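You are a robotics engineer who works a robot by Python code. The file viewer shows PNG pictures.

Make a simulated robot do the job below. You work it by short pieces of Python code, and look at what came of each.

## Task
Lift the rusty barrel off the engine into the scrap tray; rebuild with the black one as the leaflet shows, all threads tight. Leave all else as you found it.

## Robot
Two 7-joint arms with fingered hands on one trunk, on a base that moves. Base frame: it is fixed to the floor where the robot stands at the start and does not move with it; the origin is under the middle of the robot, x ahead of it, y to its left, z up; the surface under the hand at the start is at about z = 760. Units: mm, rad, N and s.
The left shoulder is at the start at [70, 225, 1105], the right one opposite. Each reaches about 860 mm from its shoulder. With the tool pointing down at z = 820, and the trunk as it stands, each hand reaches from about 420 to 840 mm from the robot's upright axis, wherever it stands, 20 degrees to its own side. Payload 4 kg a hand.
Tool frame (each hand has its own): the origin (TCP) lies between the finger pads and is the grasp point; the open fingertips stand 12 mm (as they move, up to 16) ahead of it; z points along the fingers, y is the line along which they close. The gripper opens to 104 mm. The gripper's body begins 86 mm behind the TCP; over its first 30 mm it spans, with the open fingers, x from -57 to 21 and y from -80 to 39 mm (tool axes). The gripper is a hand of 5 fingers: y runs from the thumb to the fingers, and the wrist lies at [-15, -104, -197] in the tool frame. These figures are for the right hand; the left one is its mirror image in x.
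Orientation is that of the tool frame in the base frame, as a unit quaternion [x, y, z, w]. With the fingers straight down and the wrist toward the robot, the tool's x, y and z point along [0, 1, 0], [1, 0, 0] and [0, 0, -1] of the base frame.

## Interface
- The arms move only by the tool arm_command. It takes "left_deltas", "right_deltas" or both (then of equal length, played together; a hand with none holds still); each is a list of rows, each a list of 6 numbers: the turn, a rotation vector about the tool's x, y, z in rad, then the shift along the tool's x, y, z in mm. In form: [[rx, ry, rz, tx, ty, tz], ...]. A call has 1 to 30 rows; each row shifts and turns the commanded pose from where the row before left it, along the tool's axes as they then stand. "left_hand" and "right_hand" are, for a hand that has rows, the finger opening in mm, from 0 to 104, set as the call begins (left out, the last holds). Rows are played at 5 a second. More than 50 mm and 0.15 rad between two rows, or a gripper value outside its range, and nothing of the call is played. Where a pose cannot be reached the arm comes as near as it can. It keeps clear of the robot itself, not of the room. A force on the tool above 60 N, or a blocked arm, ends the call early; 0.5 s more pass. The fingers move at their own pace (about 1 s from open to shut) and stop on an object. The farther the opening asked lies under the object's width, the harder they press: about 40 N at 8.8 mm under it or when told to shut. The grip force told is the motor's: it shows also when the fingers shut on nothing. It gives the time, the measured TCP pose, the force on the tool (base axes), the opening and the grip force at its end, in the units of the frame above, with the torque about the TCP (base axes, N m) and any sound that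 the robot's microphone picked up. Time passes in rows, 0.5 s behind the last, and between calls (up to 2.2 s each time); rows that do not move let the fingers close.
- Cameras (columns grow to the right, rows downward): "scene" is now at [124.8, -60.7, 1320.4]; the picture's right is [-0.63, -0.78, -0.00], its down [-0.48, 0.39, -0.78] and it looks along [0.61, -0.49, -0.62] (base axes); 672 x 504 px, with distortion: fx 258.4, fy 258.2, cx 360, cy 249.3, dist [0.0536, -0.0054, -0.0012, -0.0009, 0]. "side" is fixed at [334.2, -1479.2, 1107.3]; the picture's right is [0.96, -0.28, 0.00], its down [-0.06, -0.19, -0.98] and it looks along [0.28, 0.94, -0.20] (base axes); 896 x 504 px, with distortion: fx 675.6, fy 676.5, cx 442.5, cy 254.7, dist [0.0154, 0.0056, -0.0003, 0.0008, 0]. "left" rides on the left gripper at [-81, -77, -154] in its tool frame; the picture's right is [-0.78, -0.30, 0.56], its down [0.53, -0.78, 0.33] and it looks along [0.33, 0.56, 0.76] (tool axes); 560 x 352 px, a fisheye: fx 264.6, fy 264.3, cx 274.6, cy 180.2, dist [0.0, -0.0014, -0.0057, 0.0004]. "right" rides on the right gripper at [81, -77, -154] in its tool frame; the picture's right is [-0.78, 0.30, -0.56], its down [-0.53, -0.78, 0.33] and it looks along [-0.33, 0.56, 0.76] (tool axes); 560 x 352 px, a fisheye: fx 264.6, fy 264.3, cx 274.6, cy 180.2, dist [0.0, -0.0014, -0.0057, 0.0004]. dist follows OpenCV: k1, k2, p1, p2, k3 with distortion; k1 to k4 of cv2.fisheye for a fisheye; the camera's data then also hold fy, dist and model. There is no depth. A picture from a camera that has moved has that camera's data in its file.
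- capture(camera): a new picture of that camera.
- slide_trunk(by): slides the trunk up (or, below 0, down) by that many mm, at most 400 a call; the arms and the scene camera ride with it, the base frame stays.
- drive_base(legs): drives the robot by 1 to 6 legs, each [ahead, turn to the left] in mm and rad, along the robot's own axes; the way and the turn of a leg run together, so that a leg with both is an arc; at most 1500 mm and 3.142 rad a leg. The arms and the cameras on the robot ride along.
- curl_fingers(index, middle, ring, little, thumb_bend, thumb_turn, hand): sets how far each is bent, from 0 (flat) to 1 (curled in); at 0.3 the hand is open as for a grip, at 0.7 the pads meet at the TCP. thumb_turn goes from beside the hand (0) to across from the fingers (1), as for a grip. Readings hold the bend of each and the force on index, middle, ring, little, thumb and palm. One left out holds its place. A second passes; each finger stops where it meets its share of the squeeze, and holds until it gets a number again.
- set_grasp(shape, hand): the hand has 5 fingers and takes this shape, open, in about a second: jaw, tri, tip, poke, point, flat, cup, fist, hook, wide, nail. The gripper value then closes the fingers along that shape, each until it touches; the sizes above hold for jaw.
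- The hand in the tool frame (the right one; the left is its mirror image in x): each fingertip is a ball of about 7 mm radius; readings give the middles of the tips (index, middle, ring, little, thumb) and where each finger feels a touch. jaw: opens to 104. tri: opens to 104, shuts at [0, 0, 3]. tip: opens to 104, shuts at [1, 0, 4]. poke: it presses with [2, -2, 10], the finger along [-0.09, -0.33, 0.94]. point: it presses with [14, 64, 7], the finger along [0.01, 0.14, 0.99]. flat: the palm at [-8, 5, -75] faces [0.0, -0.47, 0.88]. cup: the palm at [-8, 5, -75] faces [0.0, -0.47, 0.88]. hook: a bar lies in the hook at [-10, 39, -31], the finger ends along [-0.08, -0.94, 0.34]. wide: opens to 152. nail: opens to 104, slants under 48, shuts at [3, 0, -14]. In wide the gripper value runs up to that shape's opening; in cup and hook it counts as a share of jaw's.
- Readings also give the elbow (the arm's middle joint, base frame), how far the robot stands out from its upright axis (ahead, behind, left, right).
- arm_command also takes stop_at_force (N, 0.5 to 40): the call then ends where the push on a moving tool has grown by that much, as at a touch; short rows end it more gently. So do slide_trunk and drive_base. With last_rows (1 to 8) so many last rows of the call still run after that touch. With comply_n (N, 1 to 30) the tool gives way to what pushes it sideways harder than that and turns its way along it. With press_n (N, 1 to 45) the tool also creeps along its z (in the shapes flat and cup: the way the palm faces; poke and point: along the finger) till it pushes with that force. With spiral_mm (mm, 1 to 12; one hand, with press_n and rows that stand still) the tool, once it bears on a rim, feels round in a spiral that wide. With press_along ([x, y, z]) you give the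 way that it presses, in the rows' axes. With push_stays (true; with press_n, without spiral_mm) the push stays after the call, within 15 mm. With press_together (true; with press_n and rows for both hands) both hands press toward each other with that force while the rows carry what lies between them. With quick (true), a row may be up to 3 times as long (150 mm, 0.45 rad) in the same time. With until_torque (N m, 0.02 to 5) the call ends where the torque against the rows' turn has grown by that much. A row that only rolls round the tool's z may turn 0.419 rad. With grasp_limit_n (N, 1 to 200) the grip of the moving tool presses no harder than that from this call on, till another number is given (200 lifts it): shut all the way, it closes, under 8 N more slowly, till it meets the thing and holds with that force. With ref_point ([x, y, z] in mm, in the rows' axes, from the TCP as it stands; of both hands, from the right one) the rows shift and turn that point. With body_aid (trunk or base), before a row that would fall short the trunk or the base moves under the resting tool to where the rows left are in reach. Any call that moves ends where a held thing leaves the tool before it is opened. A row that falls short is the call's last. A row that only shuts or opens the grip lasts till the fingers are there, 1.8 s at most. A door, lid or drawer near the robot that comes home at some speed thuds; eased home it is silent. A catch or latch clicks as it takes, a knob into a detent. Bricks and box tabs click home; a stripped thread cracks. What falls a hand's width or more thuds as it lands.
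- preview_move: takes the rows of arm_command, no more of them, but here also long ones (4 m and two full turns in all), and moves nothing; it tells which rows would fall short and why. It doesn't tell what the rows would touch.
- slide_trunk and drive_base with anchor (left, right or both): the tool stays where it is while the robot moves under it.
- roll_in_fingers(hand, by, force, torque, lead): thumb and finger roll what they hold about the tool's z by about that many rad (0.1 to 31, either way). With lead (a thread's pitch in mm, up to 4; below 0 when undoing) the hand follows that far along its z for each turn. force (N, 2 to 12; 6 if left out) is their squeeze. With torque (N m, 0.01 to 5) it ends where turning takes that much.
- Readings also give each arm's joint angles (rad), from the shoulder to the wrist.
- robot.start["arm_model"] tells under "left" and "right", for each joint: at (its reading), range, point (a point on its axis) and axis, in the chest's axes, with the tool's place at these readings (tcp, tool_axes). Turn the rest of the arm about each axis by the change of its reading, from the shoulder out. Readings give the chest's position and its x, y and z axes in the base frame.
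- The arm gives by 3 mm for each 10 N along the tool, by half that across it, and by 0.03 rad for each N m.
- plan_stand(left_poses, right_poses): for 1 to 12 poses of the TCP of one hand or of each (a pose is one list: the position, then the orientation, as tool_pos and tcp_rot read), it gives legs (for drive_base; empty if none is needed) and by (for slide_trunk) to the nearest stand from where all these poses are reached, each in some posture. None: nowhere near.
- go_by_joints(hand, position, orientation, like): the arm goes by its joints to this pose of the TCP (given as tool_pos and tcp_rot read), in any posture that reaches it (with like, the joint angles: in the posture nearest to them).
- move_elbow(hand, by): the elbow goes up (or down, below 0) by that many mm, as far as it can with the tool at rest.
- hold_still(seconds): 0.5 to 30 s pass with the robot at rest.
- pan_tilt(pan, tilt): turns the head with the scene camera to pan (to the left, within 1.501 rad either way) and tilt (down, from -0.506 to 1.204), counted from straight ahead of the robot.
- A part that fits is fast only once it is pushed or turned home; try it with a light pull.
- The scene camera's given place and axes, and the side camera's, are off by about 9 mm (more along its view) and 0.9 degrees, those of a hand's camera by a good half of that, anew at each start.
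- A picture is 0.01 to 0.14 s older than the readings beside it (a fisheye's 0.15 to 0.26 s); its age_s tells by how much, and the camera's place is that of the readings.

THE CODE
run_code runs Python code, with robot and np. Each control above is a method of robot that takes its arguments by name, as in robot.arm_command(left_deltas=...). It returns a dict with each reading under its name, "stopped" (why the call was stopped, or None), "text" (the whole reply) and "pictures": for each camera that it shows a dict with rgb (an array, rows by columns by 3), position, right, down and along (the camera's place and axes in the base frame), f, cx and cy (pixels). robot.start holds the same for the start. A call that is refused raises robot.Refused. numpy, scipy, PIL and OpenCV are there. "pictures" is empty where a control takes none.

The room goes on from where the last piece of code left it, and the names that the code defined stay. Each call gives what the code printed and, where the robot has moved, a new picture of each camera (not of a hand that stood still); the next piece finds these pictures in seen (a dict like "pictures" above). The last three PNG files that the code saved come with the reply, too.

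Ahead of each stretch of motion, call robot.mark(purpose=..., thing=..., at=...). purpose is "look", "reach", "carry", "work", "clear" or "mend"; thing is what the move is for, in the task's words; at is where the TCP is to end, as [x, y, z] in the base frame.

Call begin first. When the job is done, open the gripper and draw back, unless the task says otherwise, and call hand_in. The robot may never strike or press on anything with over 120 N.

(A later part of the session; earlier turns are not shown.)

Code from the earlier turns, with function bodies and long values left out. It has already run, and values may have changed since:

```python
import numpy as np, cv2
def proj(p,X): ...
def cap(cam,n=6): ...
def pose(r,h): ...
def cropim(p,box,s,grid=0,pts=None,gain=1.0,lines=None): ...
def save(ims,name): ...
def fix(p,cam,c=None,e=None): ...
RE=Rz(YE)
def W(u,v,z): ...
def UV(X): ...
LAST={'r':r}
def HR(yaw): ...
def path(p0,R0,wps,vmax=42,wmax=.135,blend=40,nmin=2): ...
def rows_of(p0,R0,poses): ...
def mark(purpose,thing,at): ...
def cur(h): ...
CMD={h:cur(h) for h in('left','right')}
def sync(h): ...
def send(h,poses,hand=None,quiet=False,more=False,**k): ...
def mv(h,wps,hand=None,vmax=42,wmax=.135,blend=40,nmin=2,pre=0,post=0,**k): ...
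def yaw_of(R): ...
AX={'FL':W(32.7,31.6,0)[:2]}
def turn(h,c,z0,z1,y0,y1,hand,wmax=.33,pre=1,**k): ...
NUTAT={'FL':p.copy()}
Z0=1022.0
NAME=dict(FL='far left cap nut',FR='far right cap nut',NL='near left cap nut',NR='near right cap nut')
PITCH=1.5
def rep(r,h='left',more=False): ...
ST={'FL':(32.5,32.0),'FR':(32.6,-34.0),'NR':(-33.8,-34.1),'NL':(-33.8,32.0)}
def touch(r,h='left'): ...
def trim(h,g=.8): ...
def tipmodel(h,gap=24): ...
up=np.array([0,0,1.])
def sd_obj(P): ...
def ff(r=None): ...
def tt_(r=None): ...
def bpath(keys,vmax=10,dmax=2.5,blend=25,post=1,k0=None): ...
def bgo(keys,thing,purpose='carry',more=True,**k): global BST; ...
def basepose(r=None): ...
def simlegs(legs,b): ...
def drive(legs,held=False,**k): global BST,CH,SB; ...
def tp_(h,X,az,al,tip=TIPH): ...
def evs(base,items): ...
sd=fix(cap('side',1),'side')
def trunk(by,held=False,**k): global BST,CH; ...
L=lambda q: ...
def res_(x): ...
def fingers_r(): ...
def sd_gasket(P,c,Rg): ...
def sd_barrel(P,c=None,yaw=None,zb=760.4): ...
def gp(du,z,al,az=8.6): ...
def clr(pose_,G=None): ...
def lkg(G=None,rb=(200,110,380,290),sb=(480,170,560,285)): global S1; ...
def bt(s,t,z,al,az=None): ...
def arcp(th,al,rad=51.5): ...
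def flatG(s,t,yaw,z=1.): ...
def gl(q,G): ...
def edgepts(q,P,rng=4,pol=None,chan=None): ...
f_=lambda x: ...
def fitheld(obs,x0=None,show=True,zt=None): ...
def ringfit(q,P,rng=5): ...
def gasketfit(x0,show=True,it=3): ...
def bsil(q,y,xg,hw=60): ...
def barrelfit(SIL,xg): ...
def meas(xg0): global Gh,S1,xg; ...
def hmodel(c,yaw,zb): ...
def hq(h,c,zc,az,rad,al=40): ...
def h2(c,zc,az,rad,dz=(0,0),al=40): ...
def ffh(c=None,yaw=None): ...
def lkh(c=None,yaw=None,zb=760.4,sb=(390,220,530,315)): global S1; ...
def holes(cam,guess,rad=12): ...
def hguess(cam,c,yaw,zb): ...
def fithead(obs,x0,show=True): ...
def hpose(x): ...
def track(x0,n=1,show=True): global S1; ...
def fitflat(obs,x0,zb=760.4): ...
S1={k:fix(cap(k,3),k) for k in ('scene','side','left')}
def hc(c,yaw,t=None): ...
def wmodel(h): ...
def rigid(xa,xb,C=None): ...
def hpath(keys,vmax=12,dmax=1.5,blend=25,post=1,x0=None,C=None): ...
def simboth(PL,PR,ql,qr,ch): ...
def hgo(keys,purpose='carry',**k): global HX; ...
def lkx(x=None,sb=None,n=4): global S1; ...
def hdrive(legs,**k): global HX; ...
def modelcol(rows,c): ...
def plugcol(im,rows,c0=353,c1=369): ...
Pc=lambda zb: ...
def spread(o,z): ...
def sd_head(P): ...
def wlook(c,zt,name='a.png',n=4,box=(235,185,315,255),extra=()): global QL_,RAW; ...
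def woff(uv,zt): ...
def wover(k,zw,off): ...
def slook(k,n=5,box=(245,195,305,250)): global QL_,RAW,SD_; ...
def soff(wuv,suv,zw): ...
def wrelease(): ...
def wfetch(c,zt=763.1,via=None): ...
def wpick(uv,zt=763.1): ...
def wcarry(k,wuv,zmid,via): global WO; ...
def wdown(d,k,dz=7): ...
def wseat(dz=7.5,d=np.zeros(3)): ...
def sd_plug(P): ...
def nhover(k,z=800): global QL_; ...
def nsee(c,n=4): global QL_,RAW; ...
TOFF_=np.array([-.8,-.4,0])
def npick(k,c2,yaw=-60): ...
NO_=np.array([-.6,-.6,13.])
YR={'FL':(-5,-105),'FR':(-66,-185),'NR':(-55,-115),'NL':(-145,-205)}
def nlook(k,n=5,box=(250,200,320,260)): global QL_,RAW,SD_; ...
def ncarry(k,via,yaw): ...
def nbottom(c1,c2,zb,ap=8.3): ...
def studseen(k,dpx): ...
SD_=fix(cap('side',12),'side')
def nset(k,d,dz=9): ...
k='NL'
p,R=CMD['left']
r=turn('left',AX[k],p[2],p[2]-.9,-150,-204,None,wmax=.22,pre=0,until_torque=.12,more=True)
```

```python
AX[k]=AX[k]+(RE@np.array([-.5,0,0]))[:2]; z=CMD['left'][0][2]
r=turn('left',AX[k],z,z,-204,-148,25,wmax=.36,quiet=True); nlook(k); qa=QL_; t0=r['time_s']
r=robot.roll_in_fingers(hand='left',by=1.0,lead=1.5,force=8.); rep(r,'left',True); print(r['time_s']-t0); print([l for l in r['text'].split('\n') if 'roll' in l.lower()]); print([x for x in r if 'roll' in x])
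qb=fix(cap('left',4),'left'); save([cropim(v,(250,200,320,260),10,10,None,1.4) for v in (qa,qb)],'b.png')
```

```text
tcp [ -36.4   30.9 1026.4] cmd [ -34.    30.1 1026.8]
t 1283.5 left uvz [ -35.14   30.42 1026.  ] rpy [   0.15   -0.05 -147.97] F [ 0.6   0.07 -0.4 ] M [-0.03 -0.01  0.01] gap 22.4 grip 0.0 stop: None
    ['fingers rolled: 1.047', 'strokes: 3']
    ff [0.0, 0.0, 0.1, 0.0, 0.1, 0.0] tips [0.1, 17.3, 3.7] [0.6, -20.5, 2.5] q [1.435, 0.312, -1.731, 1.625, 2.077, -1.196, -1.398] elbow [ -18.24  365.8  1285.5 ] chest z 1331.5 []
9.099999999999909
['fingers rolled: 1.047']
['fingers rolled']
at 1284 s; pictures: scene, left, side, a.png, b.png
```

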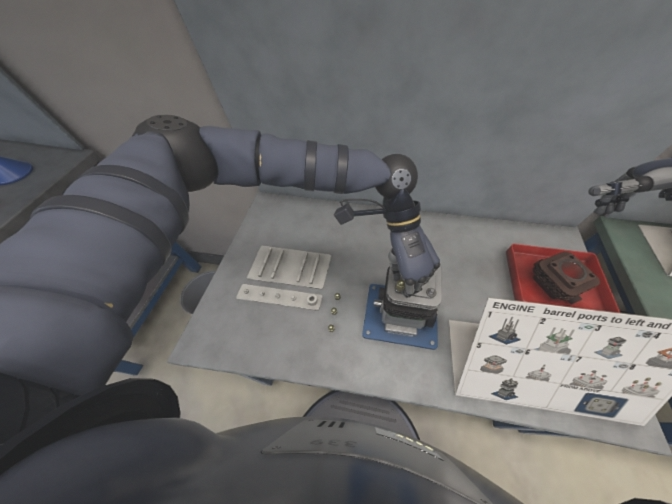

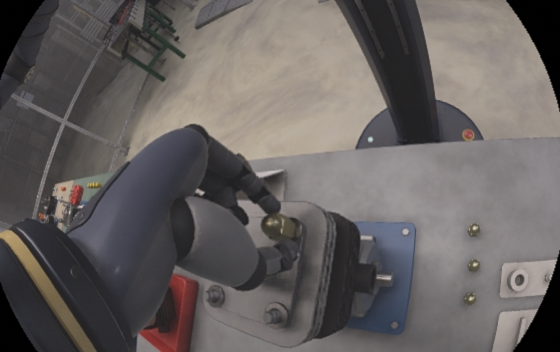

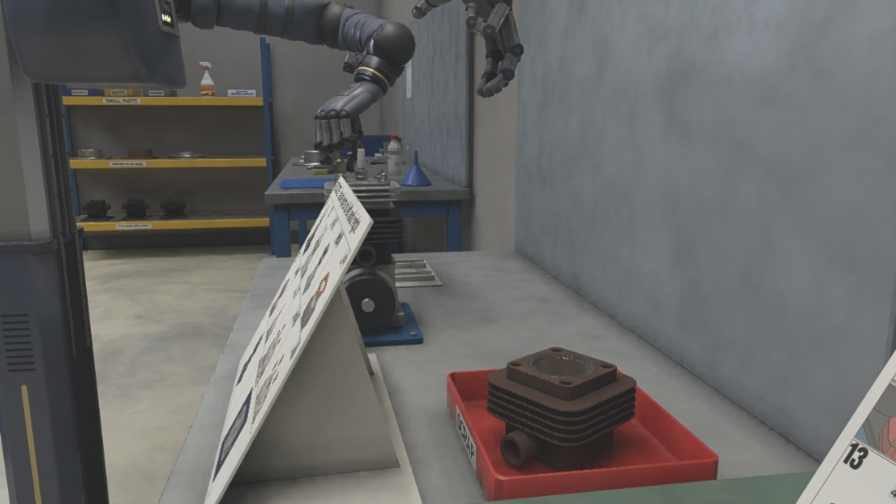

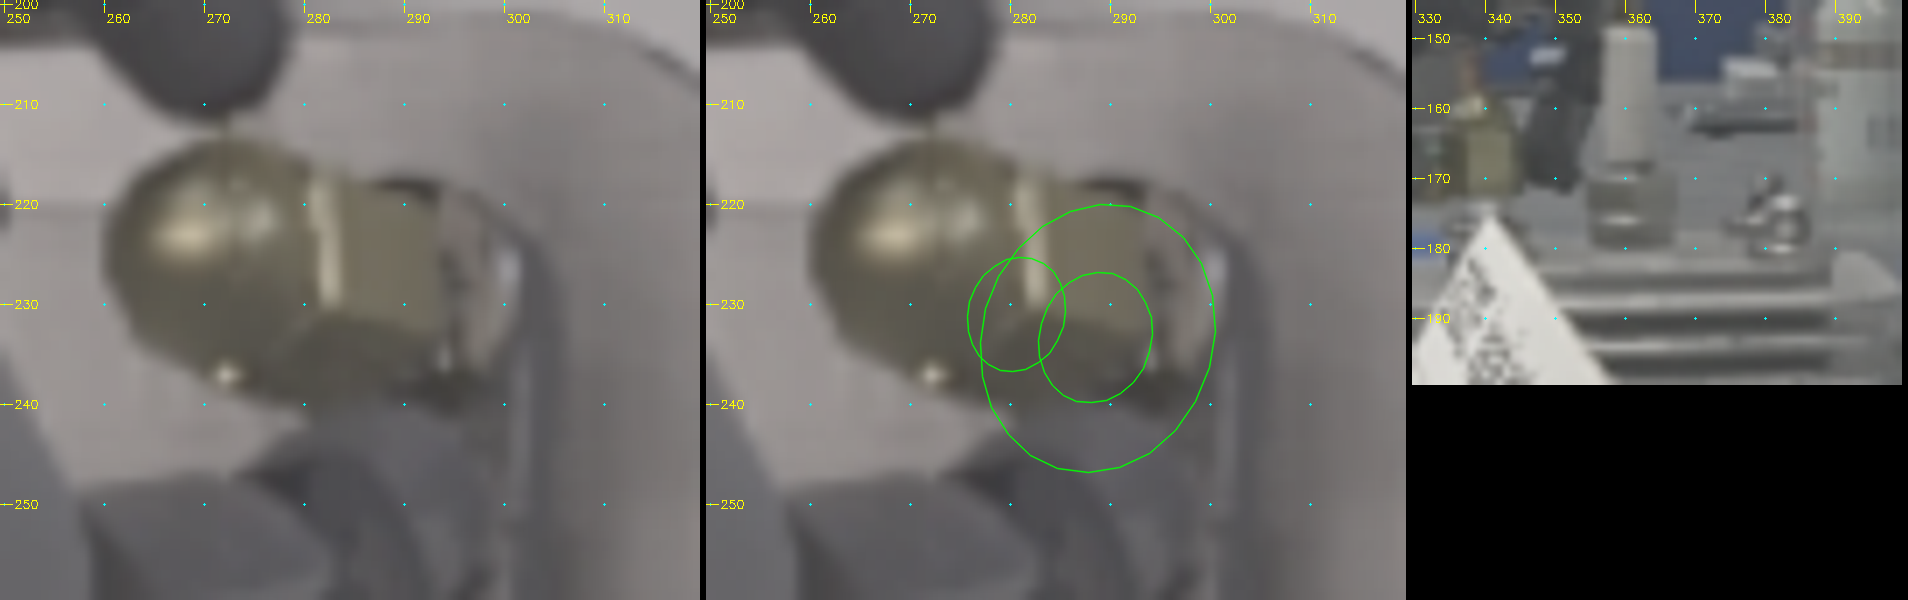

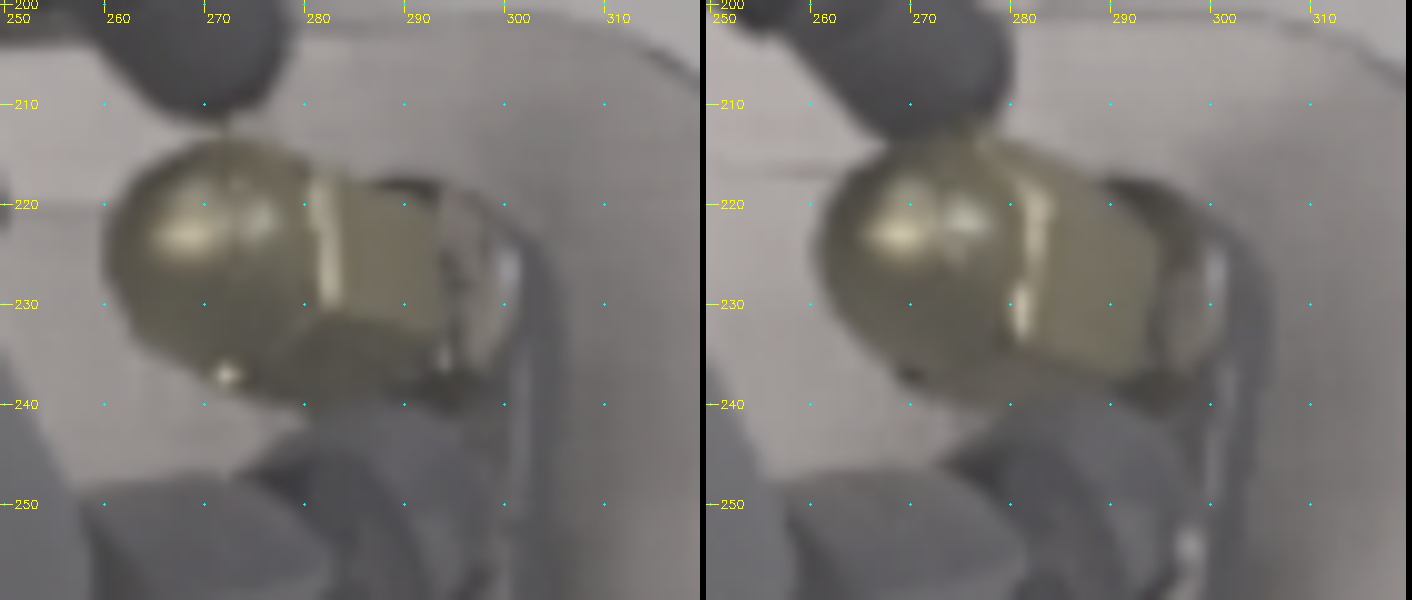

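```python
sync('left'); CMD['left']=(CMD['left'][0],HR(-148))
def domez(k,n=5):
    im=cap('side',n)['rgb'].astype(float); u=np.ravel(proj(S1['side'],W(*ST[k],1035)))[0]; u0=int(round(u))-4
    g=im[152:172,u0:u0+8].mean(2); j,i=np.unravel_index(np.argmax(g),g.shape); a=g[max(j-2,0):j+3,max(i-1,0):i+2].mean(1); a=np.clip(a-a.min(),0,None)**2
    return round(152+max(j-2,0)+a@np.arange(len(a))/a.sum(),2),u0+i,int(g.max())
NZ={}; NT={}
def runs(k,n,press=0.,grip=12,tq=.12,ya=None,yb=None,first_open=True,pr=3):
    ya=YR[k][0] if ya is None else ya; yb=YR[k][1] if yb is None else yb
    for i in range(n):
        c=AX[k]; z=NZ[k]; y0=yaw_of(CMD['left'][1]); y0=y0-360 if y0>90 else y0
        if i or first_open:
            r=turn('left',c,CMD['left'][0][2],z,y0,ya,25,wmax=.4,quiet=True)
            if r['stopped']: return 'stopped (back)'
        d=PITCH*abs(yb-ya)/360
        r=turn('left',c,z,z-d-press,ya,yb,0,wmax=.36,grasp_limit_n=grip,quiet=True,until_torque=tq)
        y1=yaw_of(pose(r,'left')[1]); y1=y1-360 if y1>90 else y1
        NT[k]+=ya-y1; NZ[k]=max(z-PITCH*(ya-y1)/360,Z0)
        Fb=np.array(r['left_ft_force']); F=RE.T@Fb
        if not r['stopped']: AX[k]=c+np.clip(.12*Fb[:2],-.3,.3)
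        if i%pr==0 or i==n-1 or r['stopped']: print(i,'t',r['time_s'],'turned %.0f'%NT[k],'z %.1f/%.1f'%(NZ[k],r['left_tool_pos'][2]),'F',np.round(F,1),'Mz',r['left_moment'][2],'gap',r['left_finger_gap'],'dome',domez(k,3))
        if r['stopped']: return 'stopped'
        if np.hypot(*F[:2])>6: return 'side force'
    return 'on'
NZ[k]=1027.; NT[k]=54+30; print(domez(k)); mark('work',NAME[k],np.r_[AX[k],Z0])
r=turn('left',AX[k],CMD['left'][0][2],NZ[k],-148,-145,25,quiet=True,pre=0)
print(runs(k,7,press=.9,first_open=False,pr=1)); nlook(k)
```

```text
(159.75, 339, 153)
0 t 1286.7 turned 145 z 1026.7/1026.8 F [-2.5 -3.3 -0.7] Mz 0.03 gap 13.7 dome (160.23, 339, 111)
1 t 1290.9 turned 205 z 1026.5/1027.2 F [-0.8  0.9  0.1] Mz 0.02 gap 10.8 dome (160.64, 339, 103)
2 t 1295.3 turned 265 z 1026.2/1026.3 F [-2.8 -1.1  1.5] Mz -0.01 gap 11.1 dome (160.51, 339, 124)
3 t 1299.9 turned 325 z 1026.0/1026.6 F [-2.  -0.3  0.4] Mz 0.0 gap 15.7 dome (160.73, 339, 127)
4 t 1304.1 turned 385 z 1025.7/1026.4 F [-0.9  0.2 -0.3] Mz 0.01 gap 9.5 dome (160.79, 339, 131)
5 t 1308.1 turned 446 z 1025.5/1024.1 F [-0.7 -0.3 -0.2] Mz 0.03 gap 9.1 dome (160.89, 339, 125)
6 t 1312.5 turned 506 z 1025.2/1025.1 F [-2.9 -1.   1.8] Mz 0.0 gap 13.6 dome (161.11, 339, 125)
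on
tcp [ -33.8   29.8 1025.2] cmd [ -35.1   29.7 1024.3]
at 1312 s; pictures: scene, left, side, a.png
```

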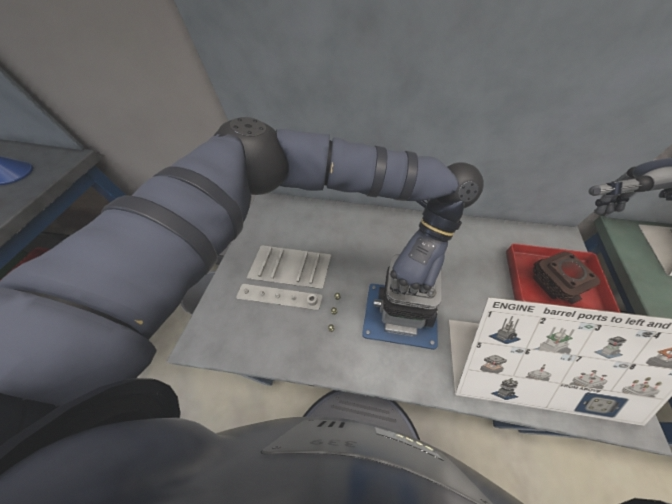

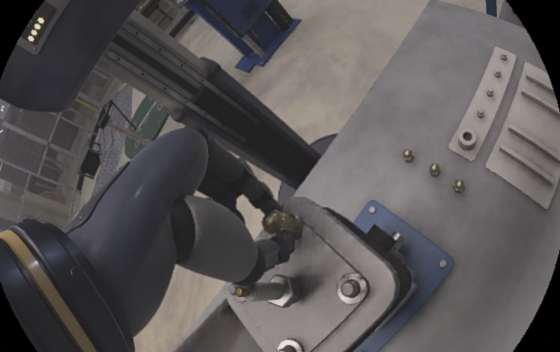

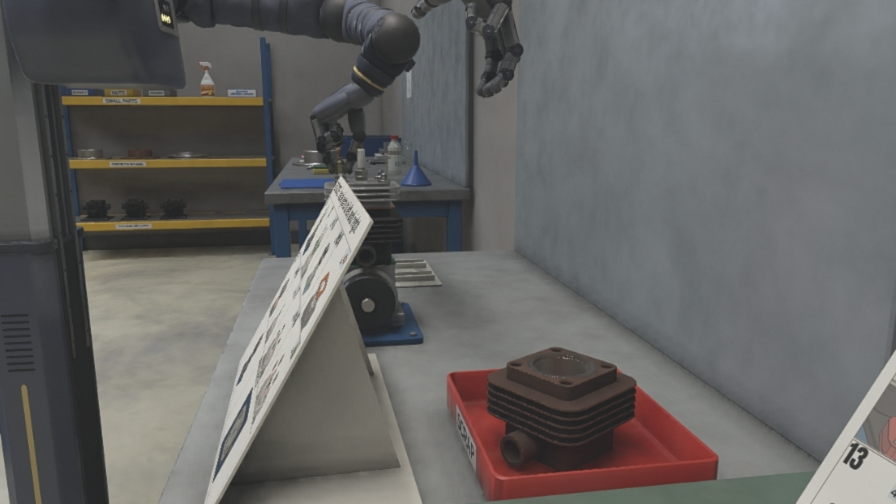

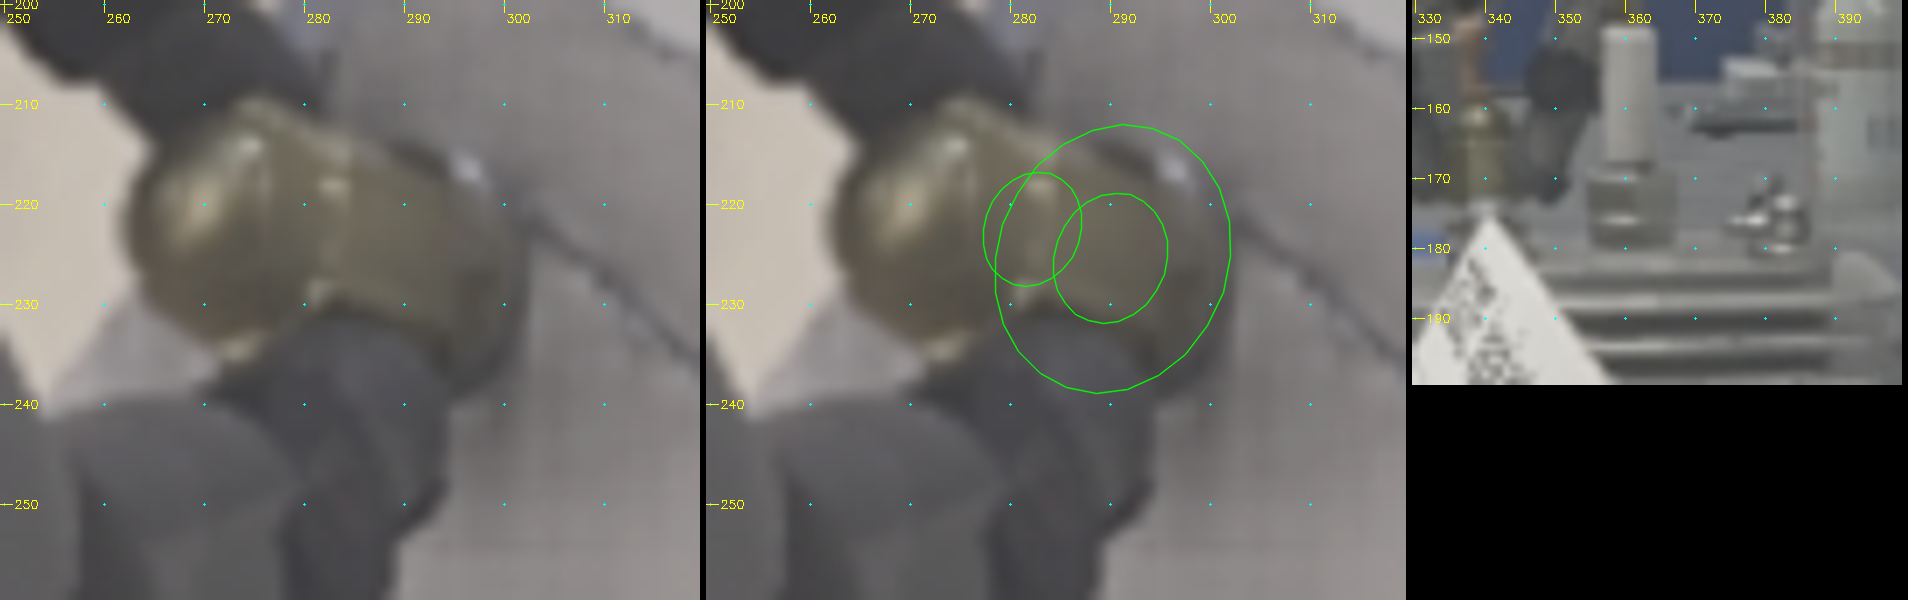

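```python
print(runs(k,22,press=.3)); nlook(k); print(LAST['r']['text'][-700:])
```

```text
0 t 1317.1 turned 566 z 1025.0/1026.0 F [-0.3 -1.3 -0.3] Mz 0.06 gap 12.3 dome (161.21, 339, 133)
3 t 1330.7 turned 747 z 1024.2/1024.3 F [-1.7  1.9 -0.6] Mz 0.03 gap 14.1 dome (161.64, 339, 141)
6 t 1343.9 turned 927 z 1023.5/1024.1 F [-0.6  1.1  0.1] Mz 0.03 gap 10.8 dome (162.0, 339, 162)
9 t 1357.1 turned 1108 z 1022.7/1023.1 F [-1.   2.  -0.2] Mz 0.02 gap 12.6 dome (162.49, 339, 108)
12 t 1370.8 turned 1288 z 1022.0/1022.2 F [-2.1  1.3  0.9] Mz -0.01 gap 11.9 dome (162.86, 339, 137)
15 t 1384.0 turned 1469 z 1022.0/1022.0 F [-1.  -2.7  0.5] Mz 0.1 gap 9.0 dome (163.5, 339, 101)
18 t 1398.8 turned 1649 z 1022.0/1022.2 F [ 2.9  4.7 -0.1] Mz 0.11 gap 12.7 dome (163.56, 339, 103)
side force
tcp [ -32.8   36.2 1022.7] cmd [ -36.2   31.6 1021.4]
ape: fingers
right_bend: [0.44, 0.43, 0.44, 1.0, 0.33, 0.02]
right_finger forces: [0.0, 0.1, 0.0, 0.0, 0.1, 0.0]
right_fingertips: [[6.0, 40.5, 4.2], [-10.8, 43.0, 4.2], [-27.0, 42.6, -0.1], [-35.9, -9.7, -67.3], [108.6, -25.6, -78.5]]
right_joint angles: [1.339, 1.241, -1.162, 1.738, 1.428, -1.407, 0.251]
right_elbow: [227.0, -826.4, 1308.0]
left joints allow a turn about the tool's z of: [1.222, -1.92]
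trunk travel left (down, up): [-824.0, 116.0]
robot x, y, heading: [112.2, -269.3, -0.149]
stands out: [597.0, 270.0, 308.0, 600.0]
chest position: [116.7, -268.0, 1328.8]
chest axes: [[0.9889, -0.1489, -0.0004], [0.1489, 0.9889, -0.0011], [0.0006, 0.001, 1.0]]
head pan, tilt: [0.201, 0.998]
at 1404 s; pictures: scene, left, side, a.png
```

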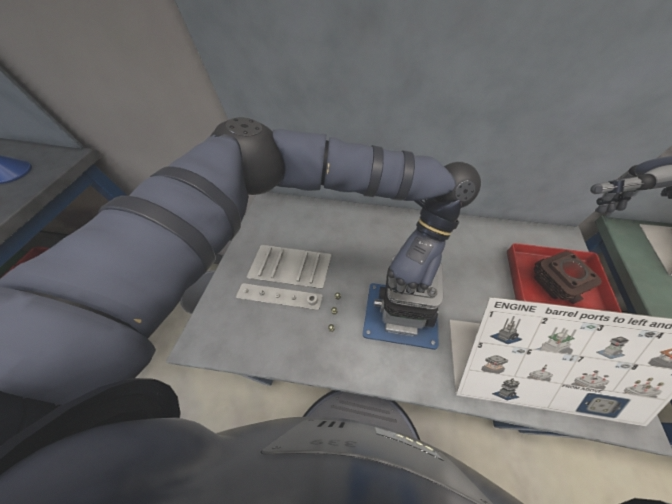

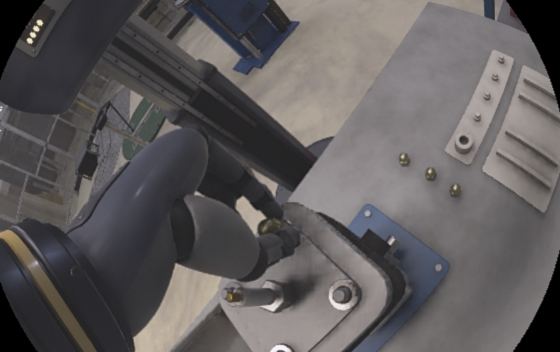

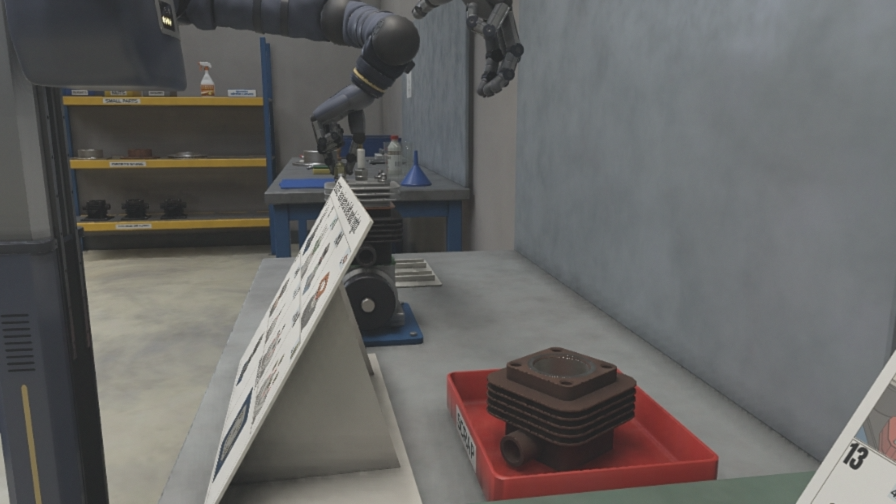

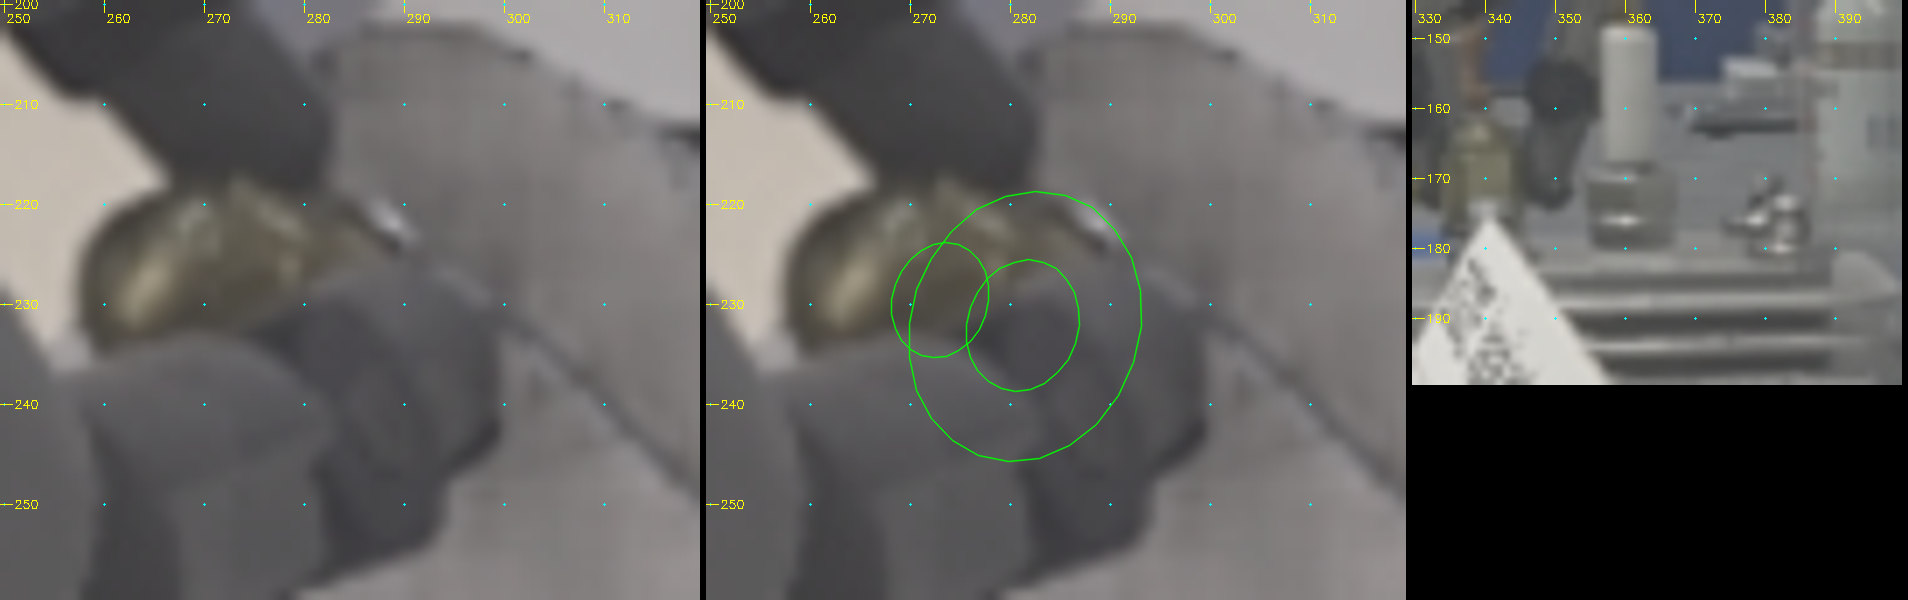

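```python
import inspect
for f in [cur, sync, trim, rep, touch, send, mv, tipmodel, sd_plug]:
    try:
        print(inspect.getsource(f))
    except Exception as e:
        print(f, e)
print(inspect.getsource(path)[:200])
print(PITCH,TOFF_,NO_,AX,NZ,NT,YR,Z0,NAME)
nlook('NL')
```

```text
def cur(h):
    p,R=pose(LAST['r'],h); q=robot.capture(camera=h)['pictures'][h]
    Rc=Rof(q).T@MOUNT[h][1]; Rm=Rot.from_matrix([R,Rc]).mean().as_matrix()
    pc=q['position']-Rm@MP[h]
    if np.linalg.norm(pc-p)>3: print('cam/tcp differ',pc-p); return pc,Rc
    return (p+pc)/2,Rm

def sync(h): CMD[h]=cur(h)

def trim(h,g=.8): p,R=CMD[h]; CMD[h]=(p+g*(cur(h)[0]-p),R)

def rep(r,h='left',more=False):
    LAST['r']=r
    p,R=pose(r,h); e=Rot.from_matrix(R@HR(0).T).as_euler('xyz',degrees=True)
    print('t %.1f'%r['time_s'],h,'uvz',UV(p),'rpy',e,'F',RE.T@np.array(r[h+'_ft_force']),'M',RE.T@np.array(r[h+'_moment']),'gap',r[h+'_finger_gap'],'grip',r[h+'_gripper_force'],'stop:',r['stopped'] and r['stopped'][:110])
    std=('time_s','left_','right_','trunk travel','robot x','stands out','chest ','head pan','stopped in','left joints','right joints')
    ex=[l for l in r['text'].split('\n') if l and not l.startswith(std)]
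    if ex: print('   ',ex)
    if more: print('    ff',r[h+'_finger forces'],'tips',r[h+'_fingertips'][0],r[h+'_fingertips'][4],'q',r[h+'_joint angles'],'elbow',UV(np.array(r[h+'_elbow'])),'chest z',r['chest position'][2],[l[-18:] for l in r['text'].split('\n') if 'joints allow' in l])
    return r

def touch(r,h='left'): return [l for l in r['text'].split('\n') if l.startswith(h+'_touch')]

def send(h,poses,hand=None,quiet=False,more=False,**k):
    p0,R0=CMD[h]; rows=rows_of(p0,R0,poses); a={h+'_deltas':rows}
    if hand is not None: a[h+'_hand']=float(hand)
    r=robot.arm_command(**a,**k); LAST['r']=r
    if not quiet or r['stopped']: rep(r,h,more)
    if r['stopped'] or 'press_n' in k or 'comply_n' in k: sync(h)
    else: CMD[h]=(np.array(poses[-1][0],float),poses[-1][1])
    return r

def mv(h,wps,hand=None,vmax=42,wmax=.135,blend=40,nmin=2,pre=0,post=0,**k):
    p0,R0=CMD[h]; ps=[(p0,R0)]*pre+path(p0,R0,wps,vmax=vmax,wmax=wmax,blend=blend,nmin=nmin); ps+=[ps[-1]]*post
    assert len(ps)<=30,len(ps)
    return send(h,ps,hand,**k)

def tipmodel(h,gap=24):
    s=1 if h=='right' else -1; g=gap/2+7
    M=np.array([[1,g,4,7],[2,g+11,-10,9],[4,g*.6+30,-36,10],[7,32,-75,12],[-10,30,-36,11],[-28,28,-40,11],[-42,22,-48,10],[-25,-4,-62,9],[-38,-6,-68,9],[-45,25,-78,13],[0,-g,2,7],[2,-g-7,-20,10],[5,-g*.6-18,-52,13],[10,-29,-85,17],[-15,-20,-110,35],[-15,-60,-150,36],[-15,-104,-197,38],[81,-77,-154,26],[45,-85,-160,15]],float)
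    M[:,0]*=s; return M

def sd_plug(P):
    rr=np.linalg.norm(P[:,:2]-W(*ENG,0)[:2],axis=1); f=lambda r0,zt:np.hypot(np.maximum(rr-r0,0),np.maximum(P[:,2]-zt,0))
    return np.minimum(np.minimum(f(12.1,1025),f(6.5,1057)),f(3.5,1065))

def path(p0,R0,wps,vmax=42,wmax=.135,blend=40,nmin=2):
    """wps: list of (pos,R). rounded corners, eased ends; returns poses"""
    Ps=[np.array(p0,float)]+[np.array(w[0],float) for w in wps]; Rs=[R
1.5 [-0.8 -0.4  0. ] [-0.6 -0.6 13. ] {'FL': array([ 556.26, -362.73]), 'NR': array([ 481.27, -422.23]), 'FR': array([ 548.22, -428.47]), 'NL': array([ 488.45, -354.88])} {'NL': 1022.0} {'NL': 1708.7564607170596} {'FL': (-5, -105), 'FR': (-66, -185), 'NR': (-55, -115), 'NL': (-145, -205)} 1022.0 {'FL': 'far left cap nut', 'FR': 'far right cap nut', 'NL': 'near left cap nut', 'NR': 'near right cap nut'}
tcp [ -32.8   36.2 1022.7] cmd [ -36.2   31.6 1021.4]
at 1404 s; pictures: a.png
```

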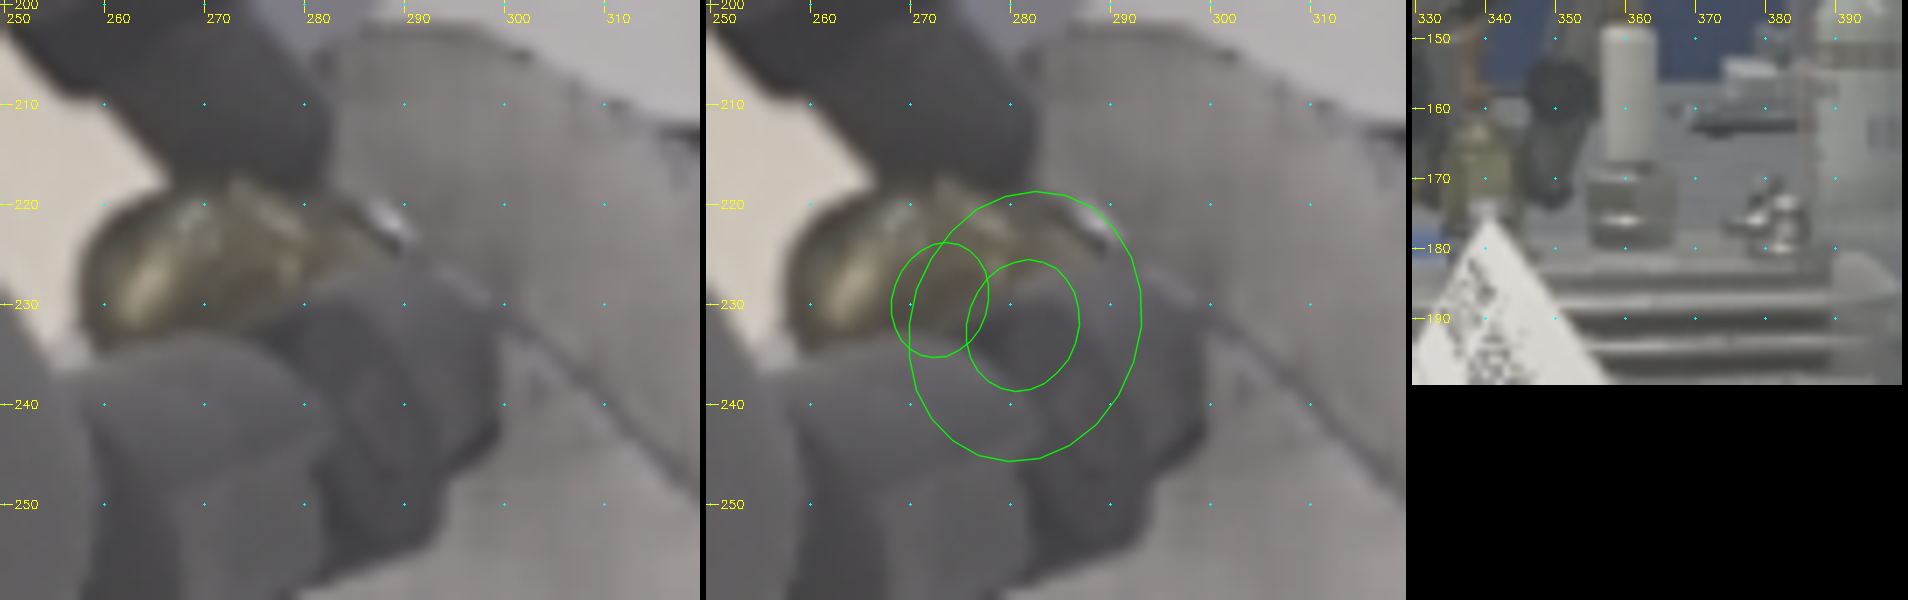

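```python
r=LAST['r']; print(r['text'])
q=cap('left',3); s=cap('side',3); c=cap('scene',3)
save([cropim(fix(q,'left'),(130,60,430,330),3,0,None,1.2),cropim(fix(s,'side'),(260,60,480,260),4,0,None,1.2)],'a.png')
```

```text
time_s: 1404.2
left_tool_pos: [492.1, -351.2, 1023.3]
left_tcp_rot: [-0.489, 0.872, 0.0, 0.0]
left_ft_force: [3.1, 6.9, 0.5]
left_moment: [0.0, -0.02, 0.1]
left_finger_gap: 9.4
left_gripper_force: 12.1
left_shape: tip
left_bend: [0.66, 1.0, 1.0, 1.0, 0.67, 1.0]
left_finger forces: [10.4, 0.0, 0.1, 0.0, 11.6, 0.0]
left_fingertips: [[-1.0, 10.5, 4.3], [8.2, -2.4, -58.9], [25.3, -5.2, -64.8], [36.7, -5.0, -69.6], [-5.5, -10.7, 3.0]]
left_touch: [[0.5, 6.9, 4.3], -, -, -, [-0.6, -8.6, 2.7]]
left_joint angles: [1.452, 0.026, -1.758, 1.389, 2.019, -1.735, -2.168]
left_elbow: [542.5, -117.8, 1285.3]
right_tool_pos: [569.5, -726.5, 1149.5]
right_tcp_rot: [0.675, 0.726, -0.102, -0.088]
right_ft_force: [-0.2, 0.3, -0.6]
right_moment: [0.0, 0.03, -0.02]
right_finger_gap: 132.0
right_gripper_force: 0.0
right_shape: fingers
right_bend: [0.44, 0.43, 0.44, 1.0, 0.33, 0.02]
right_finger forces: [0.0, 0.1, 0.0, 0.0, 0.1, 0.0]
right_fingertips: [[6.0, 40.5, 4.2], [-10.8, 43.0, 4.2], [-27.0, 42.6, -0.1], [-35.9, -9.7, -67.3], [108.6, -25.6, -78.5]]
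right_joint angles: [1.339, 1.241, -1.162, 1.738, 1.428, -1.407, 0.251]
right_elbow: [227.0, -826.4, 1308.0]
left joints allow a turn about the tool's z of: [1.222, -1.92]
trunk travel left (down, up): [-824.0, 116.0]
robot x, y, heading: [112.2, -269.3, -0.149]
stands out: [597.0, 270.0, 308.0, 600.0]
chest position: [116.7, -268.0, 1328.8]
chest axes: [[0.9889, -0.1489, -0.0004], [0.1489, 0.9889, -0.0011], [0.0006, 0.001, 1.0]]
head pan, tilt: [0.201, 0.998]
at 1404 s; pictures: a.png
```

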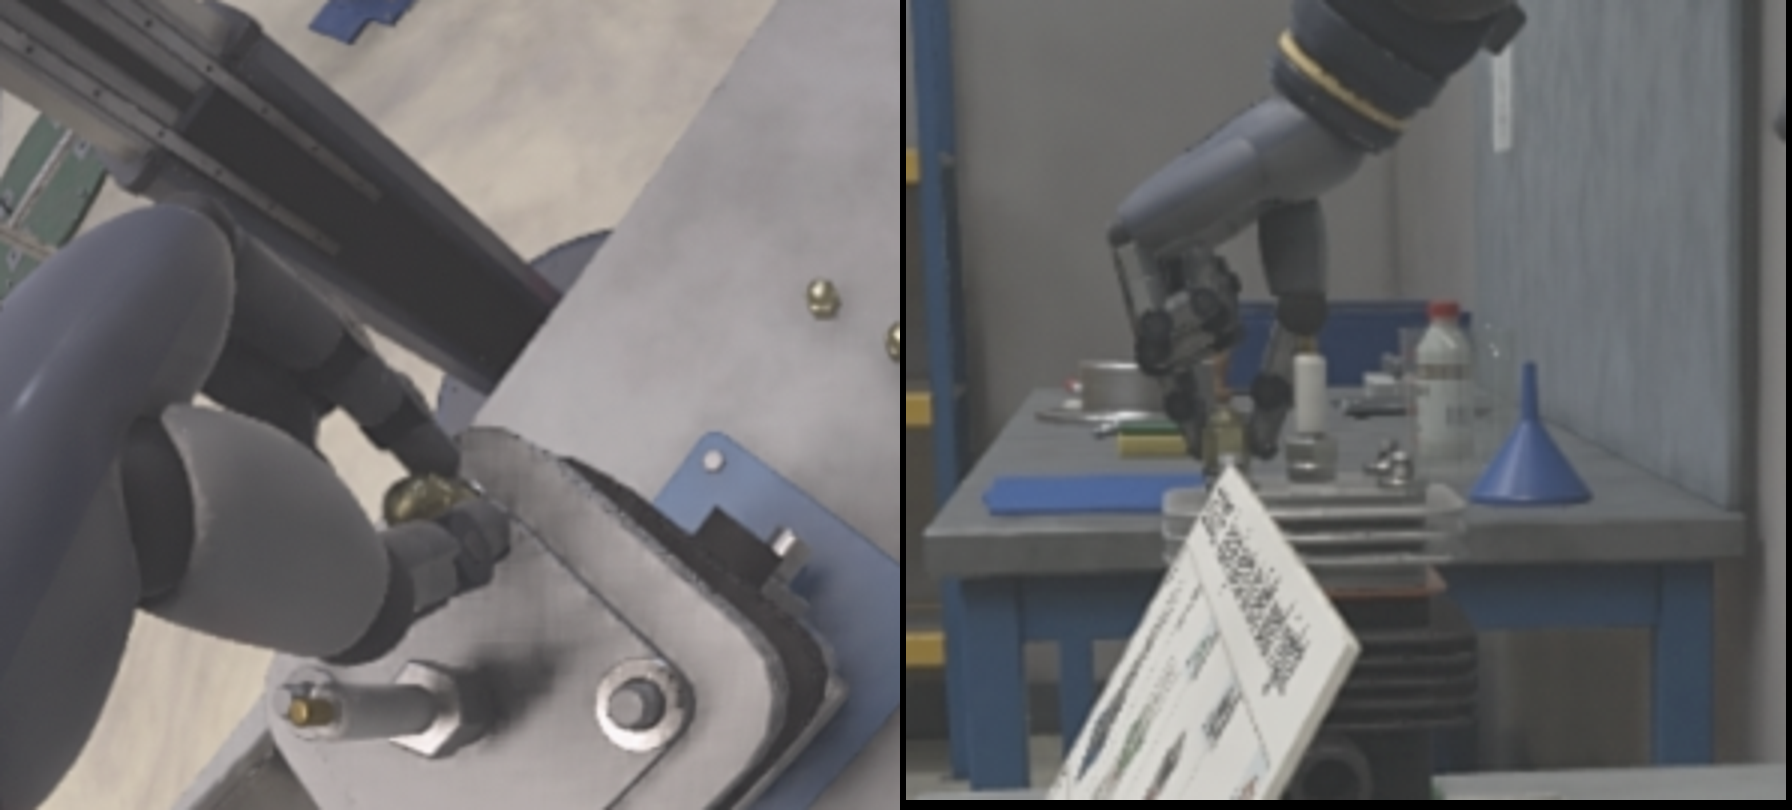

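```python
k='FR'
sync('left'); p,R=CMD['left']; print(UV(p),yaw_of(R))
M=tipmodel('left',26)
ps=[(p,R)]+[(p+z*up,R) for z in (1,6,16,32)]
print([int((sd_plug(a+M[:,:3]@b.T)-M[:,3]).min()) for a,b in ps])
ps2=path(ps[-1][0],R,[(W(-33,45,1080),HR(-195)),(W(-10,130,1070),HR(-140)),(W(30,190,960),HR(-85)),(np.r_[NUTAT[k][:2],880],HR(-60))],vmax=42,wmax=.14,blend=40)
print(len(ps2),[int((sd_plug(a+M[:,:3]@b.T)-M[:,3]).min()) for a,b in ps2])
pv=robot.preview_move(left_deltas=rows_of(p,R,(ps+ps2)[:30])); print(pv['text'][:600])
```

```text
[ -32.84   36.22 1022.71] 154.90415292091225
[11, 11, 11, 11, 16]
20 [22, 35, 47, 60, 67, 67, 71, 78, 84, 89, 94, 104, 106, 111, 120, 128, 132, 136, 140, 142]
every row is in reach
left fingertips at the last pose, as now bent (base frame): [[568.0, -214.0, 875.0], [571.0, -199.0, 938.0], [586.0, -189.0, 944.0], [596.0, -183.0, 949.0], [556.0, -196.0, 876.0]]
at 1404 s; pictures: scene, side
```

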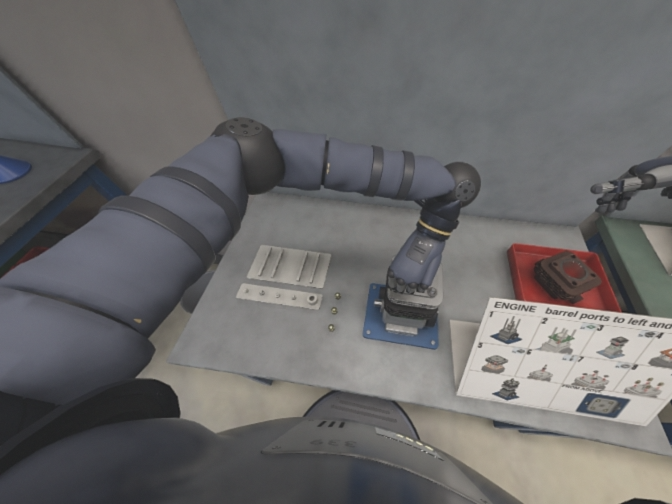

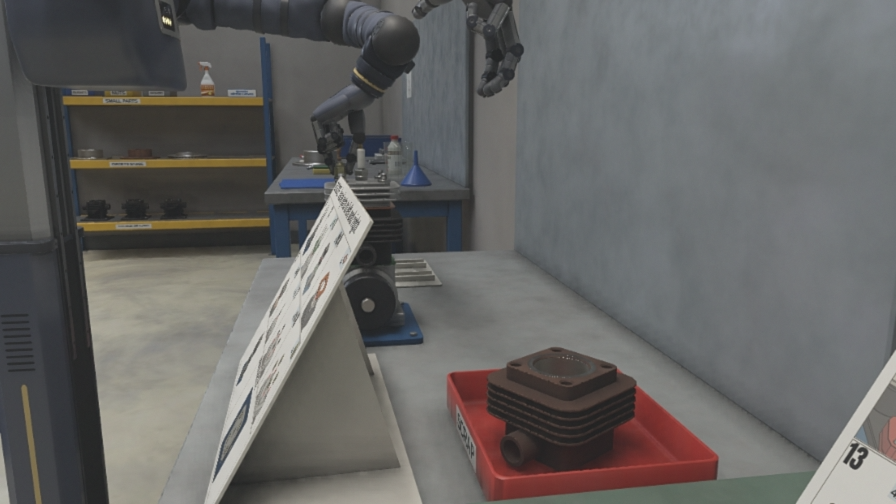

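```python
AX['NL']=W(-34.6,30.8,0)[:2]
mark('clear',NAME['NL'],ps[-1][0])
r=send('left',[(p,R)]+ps,28,more=False); print(r['left_finger forces'],touch(r))
if not r['stopped']:
    mark('reach',NAME[k],np.r_[NUTAT[k][:2],800])
    ps2=path(CMD['left'][0],R,[(W(-33,45,1080),HR(-195)),(W(-10,130,1070),HR(-140)),(W(30,190,960),HR(-85)),(np.r_[NUTAT[k][:2],880],HR(-60)),(np.r_[NUTAT[k][:2],800],HR(-60))],vmax=42,wmax=.14,blend=40)
    r=send('left',ps2+[ps2[-1]]*2,30,more=True)
    c2=nsee(np.r_[NUTAT[k][:2],760.4])
```

```text
t 1406.9 left uvz [ -35.83   32.06 1053.7 ] rpy [  0.07   0.09 154.87] F [0.44 0.55 0.5 ] M [0.01 0.01 0.  ] gap 29.5 grip 0.1 stop: None
[0.0, 0.0, 0.1, 0.1, 0.0, 0.0] []
t 1411.7 left uvz [ 23.94 192.39 801.9 ] rpy [  0.07  -0.14 -60.05] F [0.3  0.03 0.  ] M [ 0.01  0.02 -0.03] gap 30.2 grip 0.0 stop: None
    ff [0.1, 0.1, 0.0, 0.0, 0.0, 0.1] tips [0.5, 22.3, 4.3] [1.2, -22.9, 3.3] q [0.948, 0.796, -1.817, 1.665, 0.773, -0.337, 0.278] elbow [-134.59  512.92 1183.  ] chest z 1328.9 ['f: [0.175, -2.793]']
nut [ 24.1 196.7 760.4] area 0.81 tcp [ 23.8 192.5 801.8] cmd [ 25.4 195.8 800. ]
at 1412 s; pictures: scene, left, side, a.png
```

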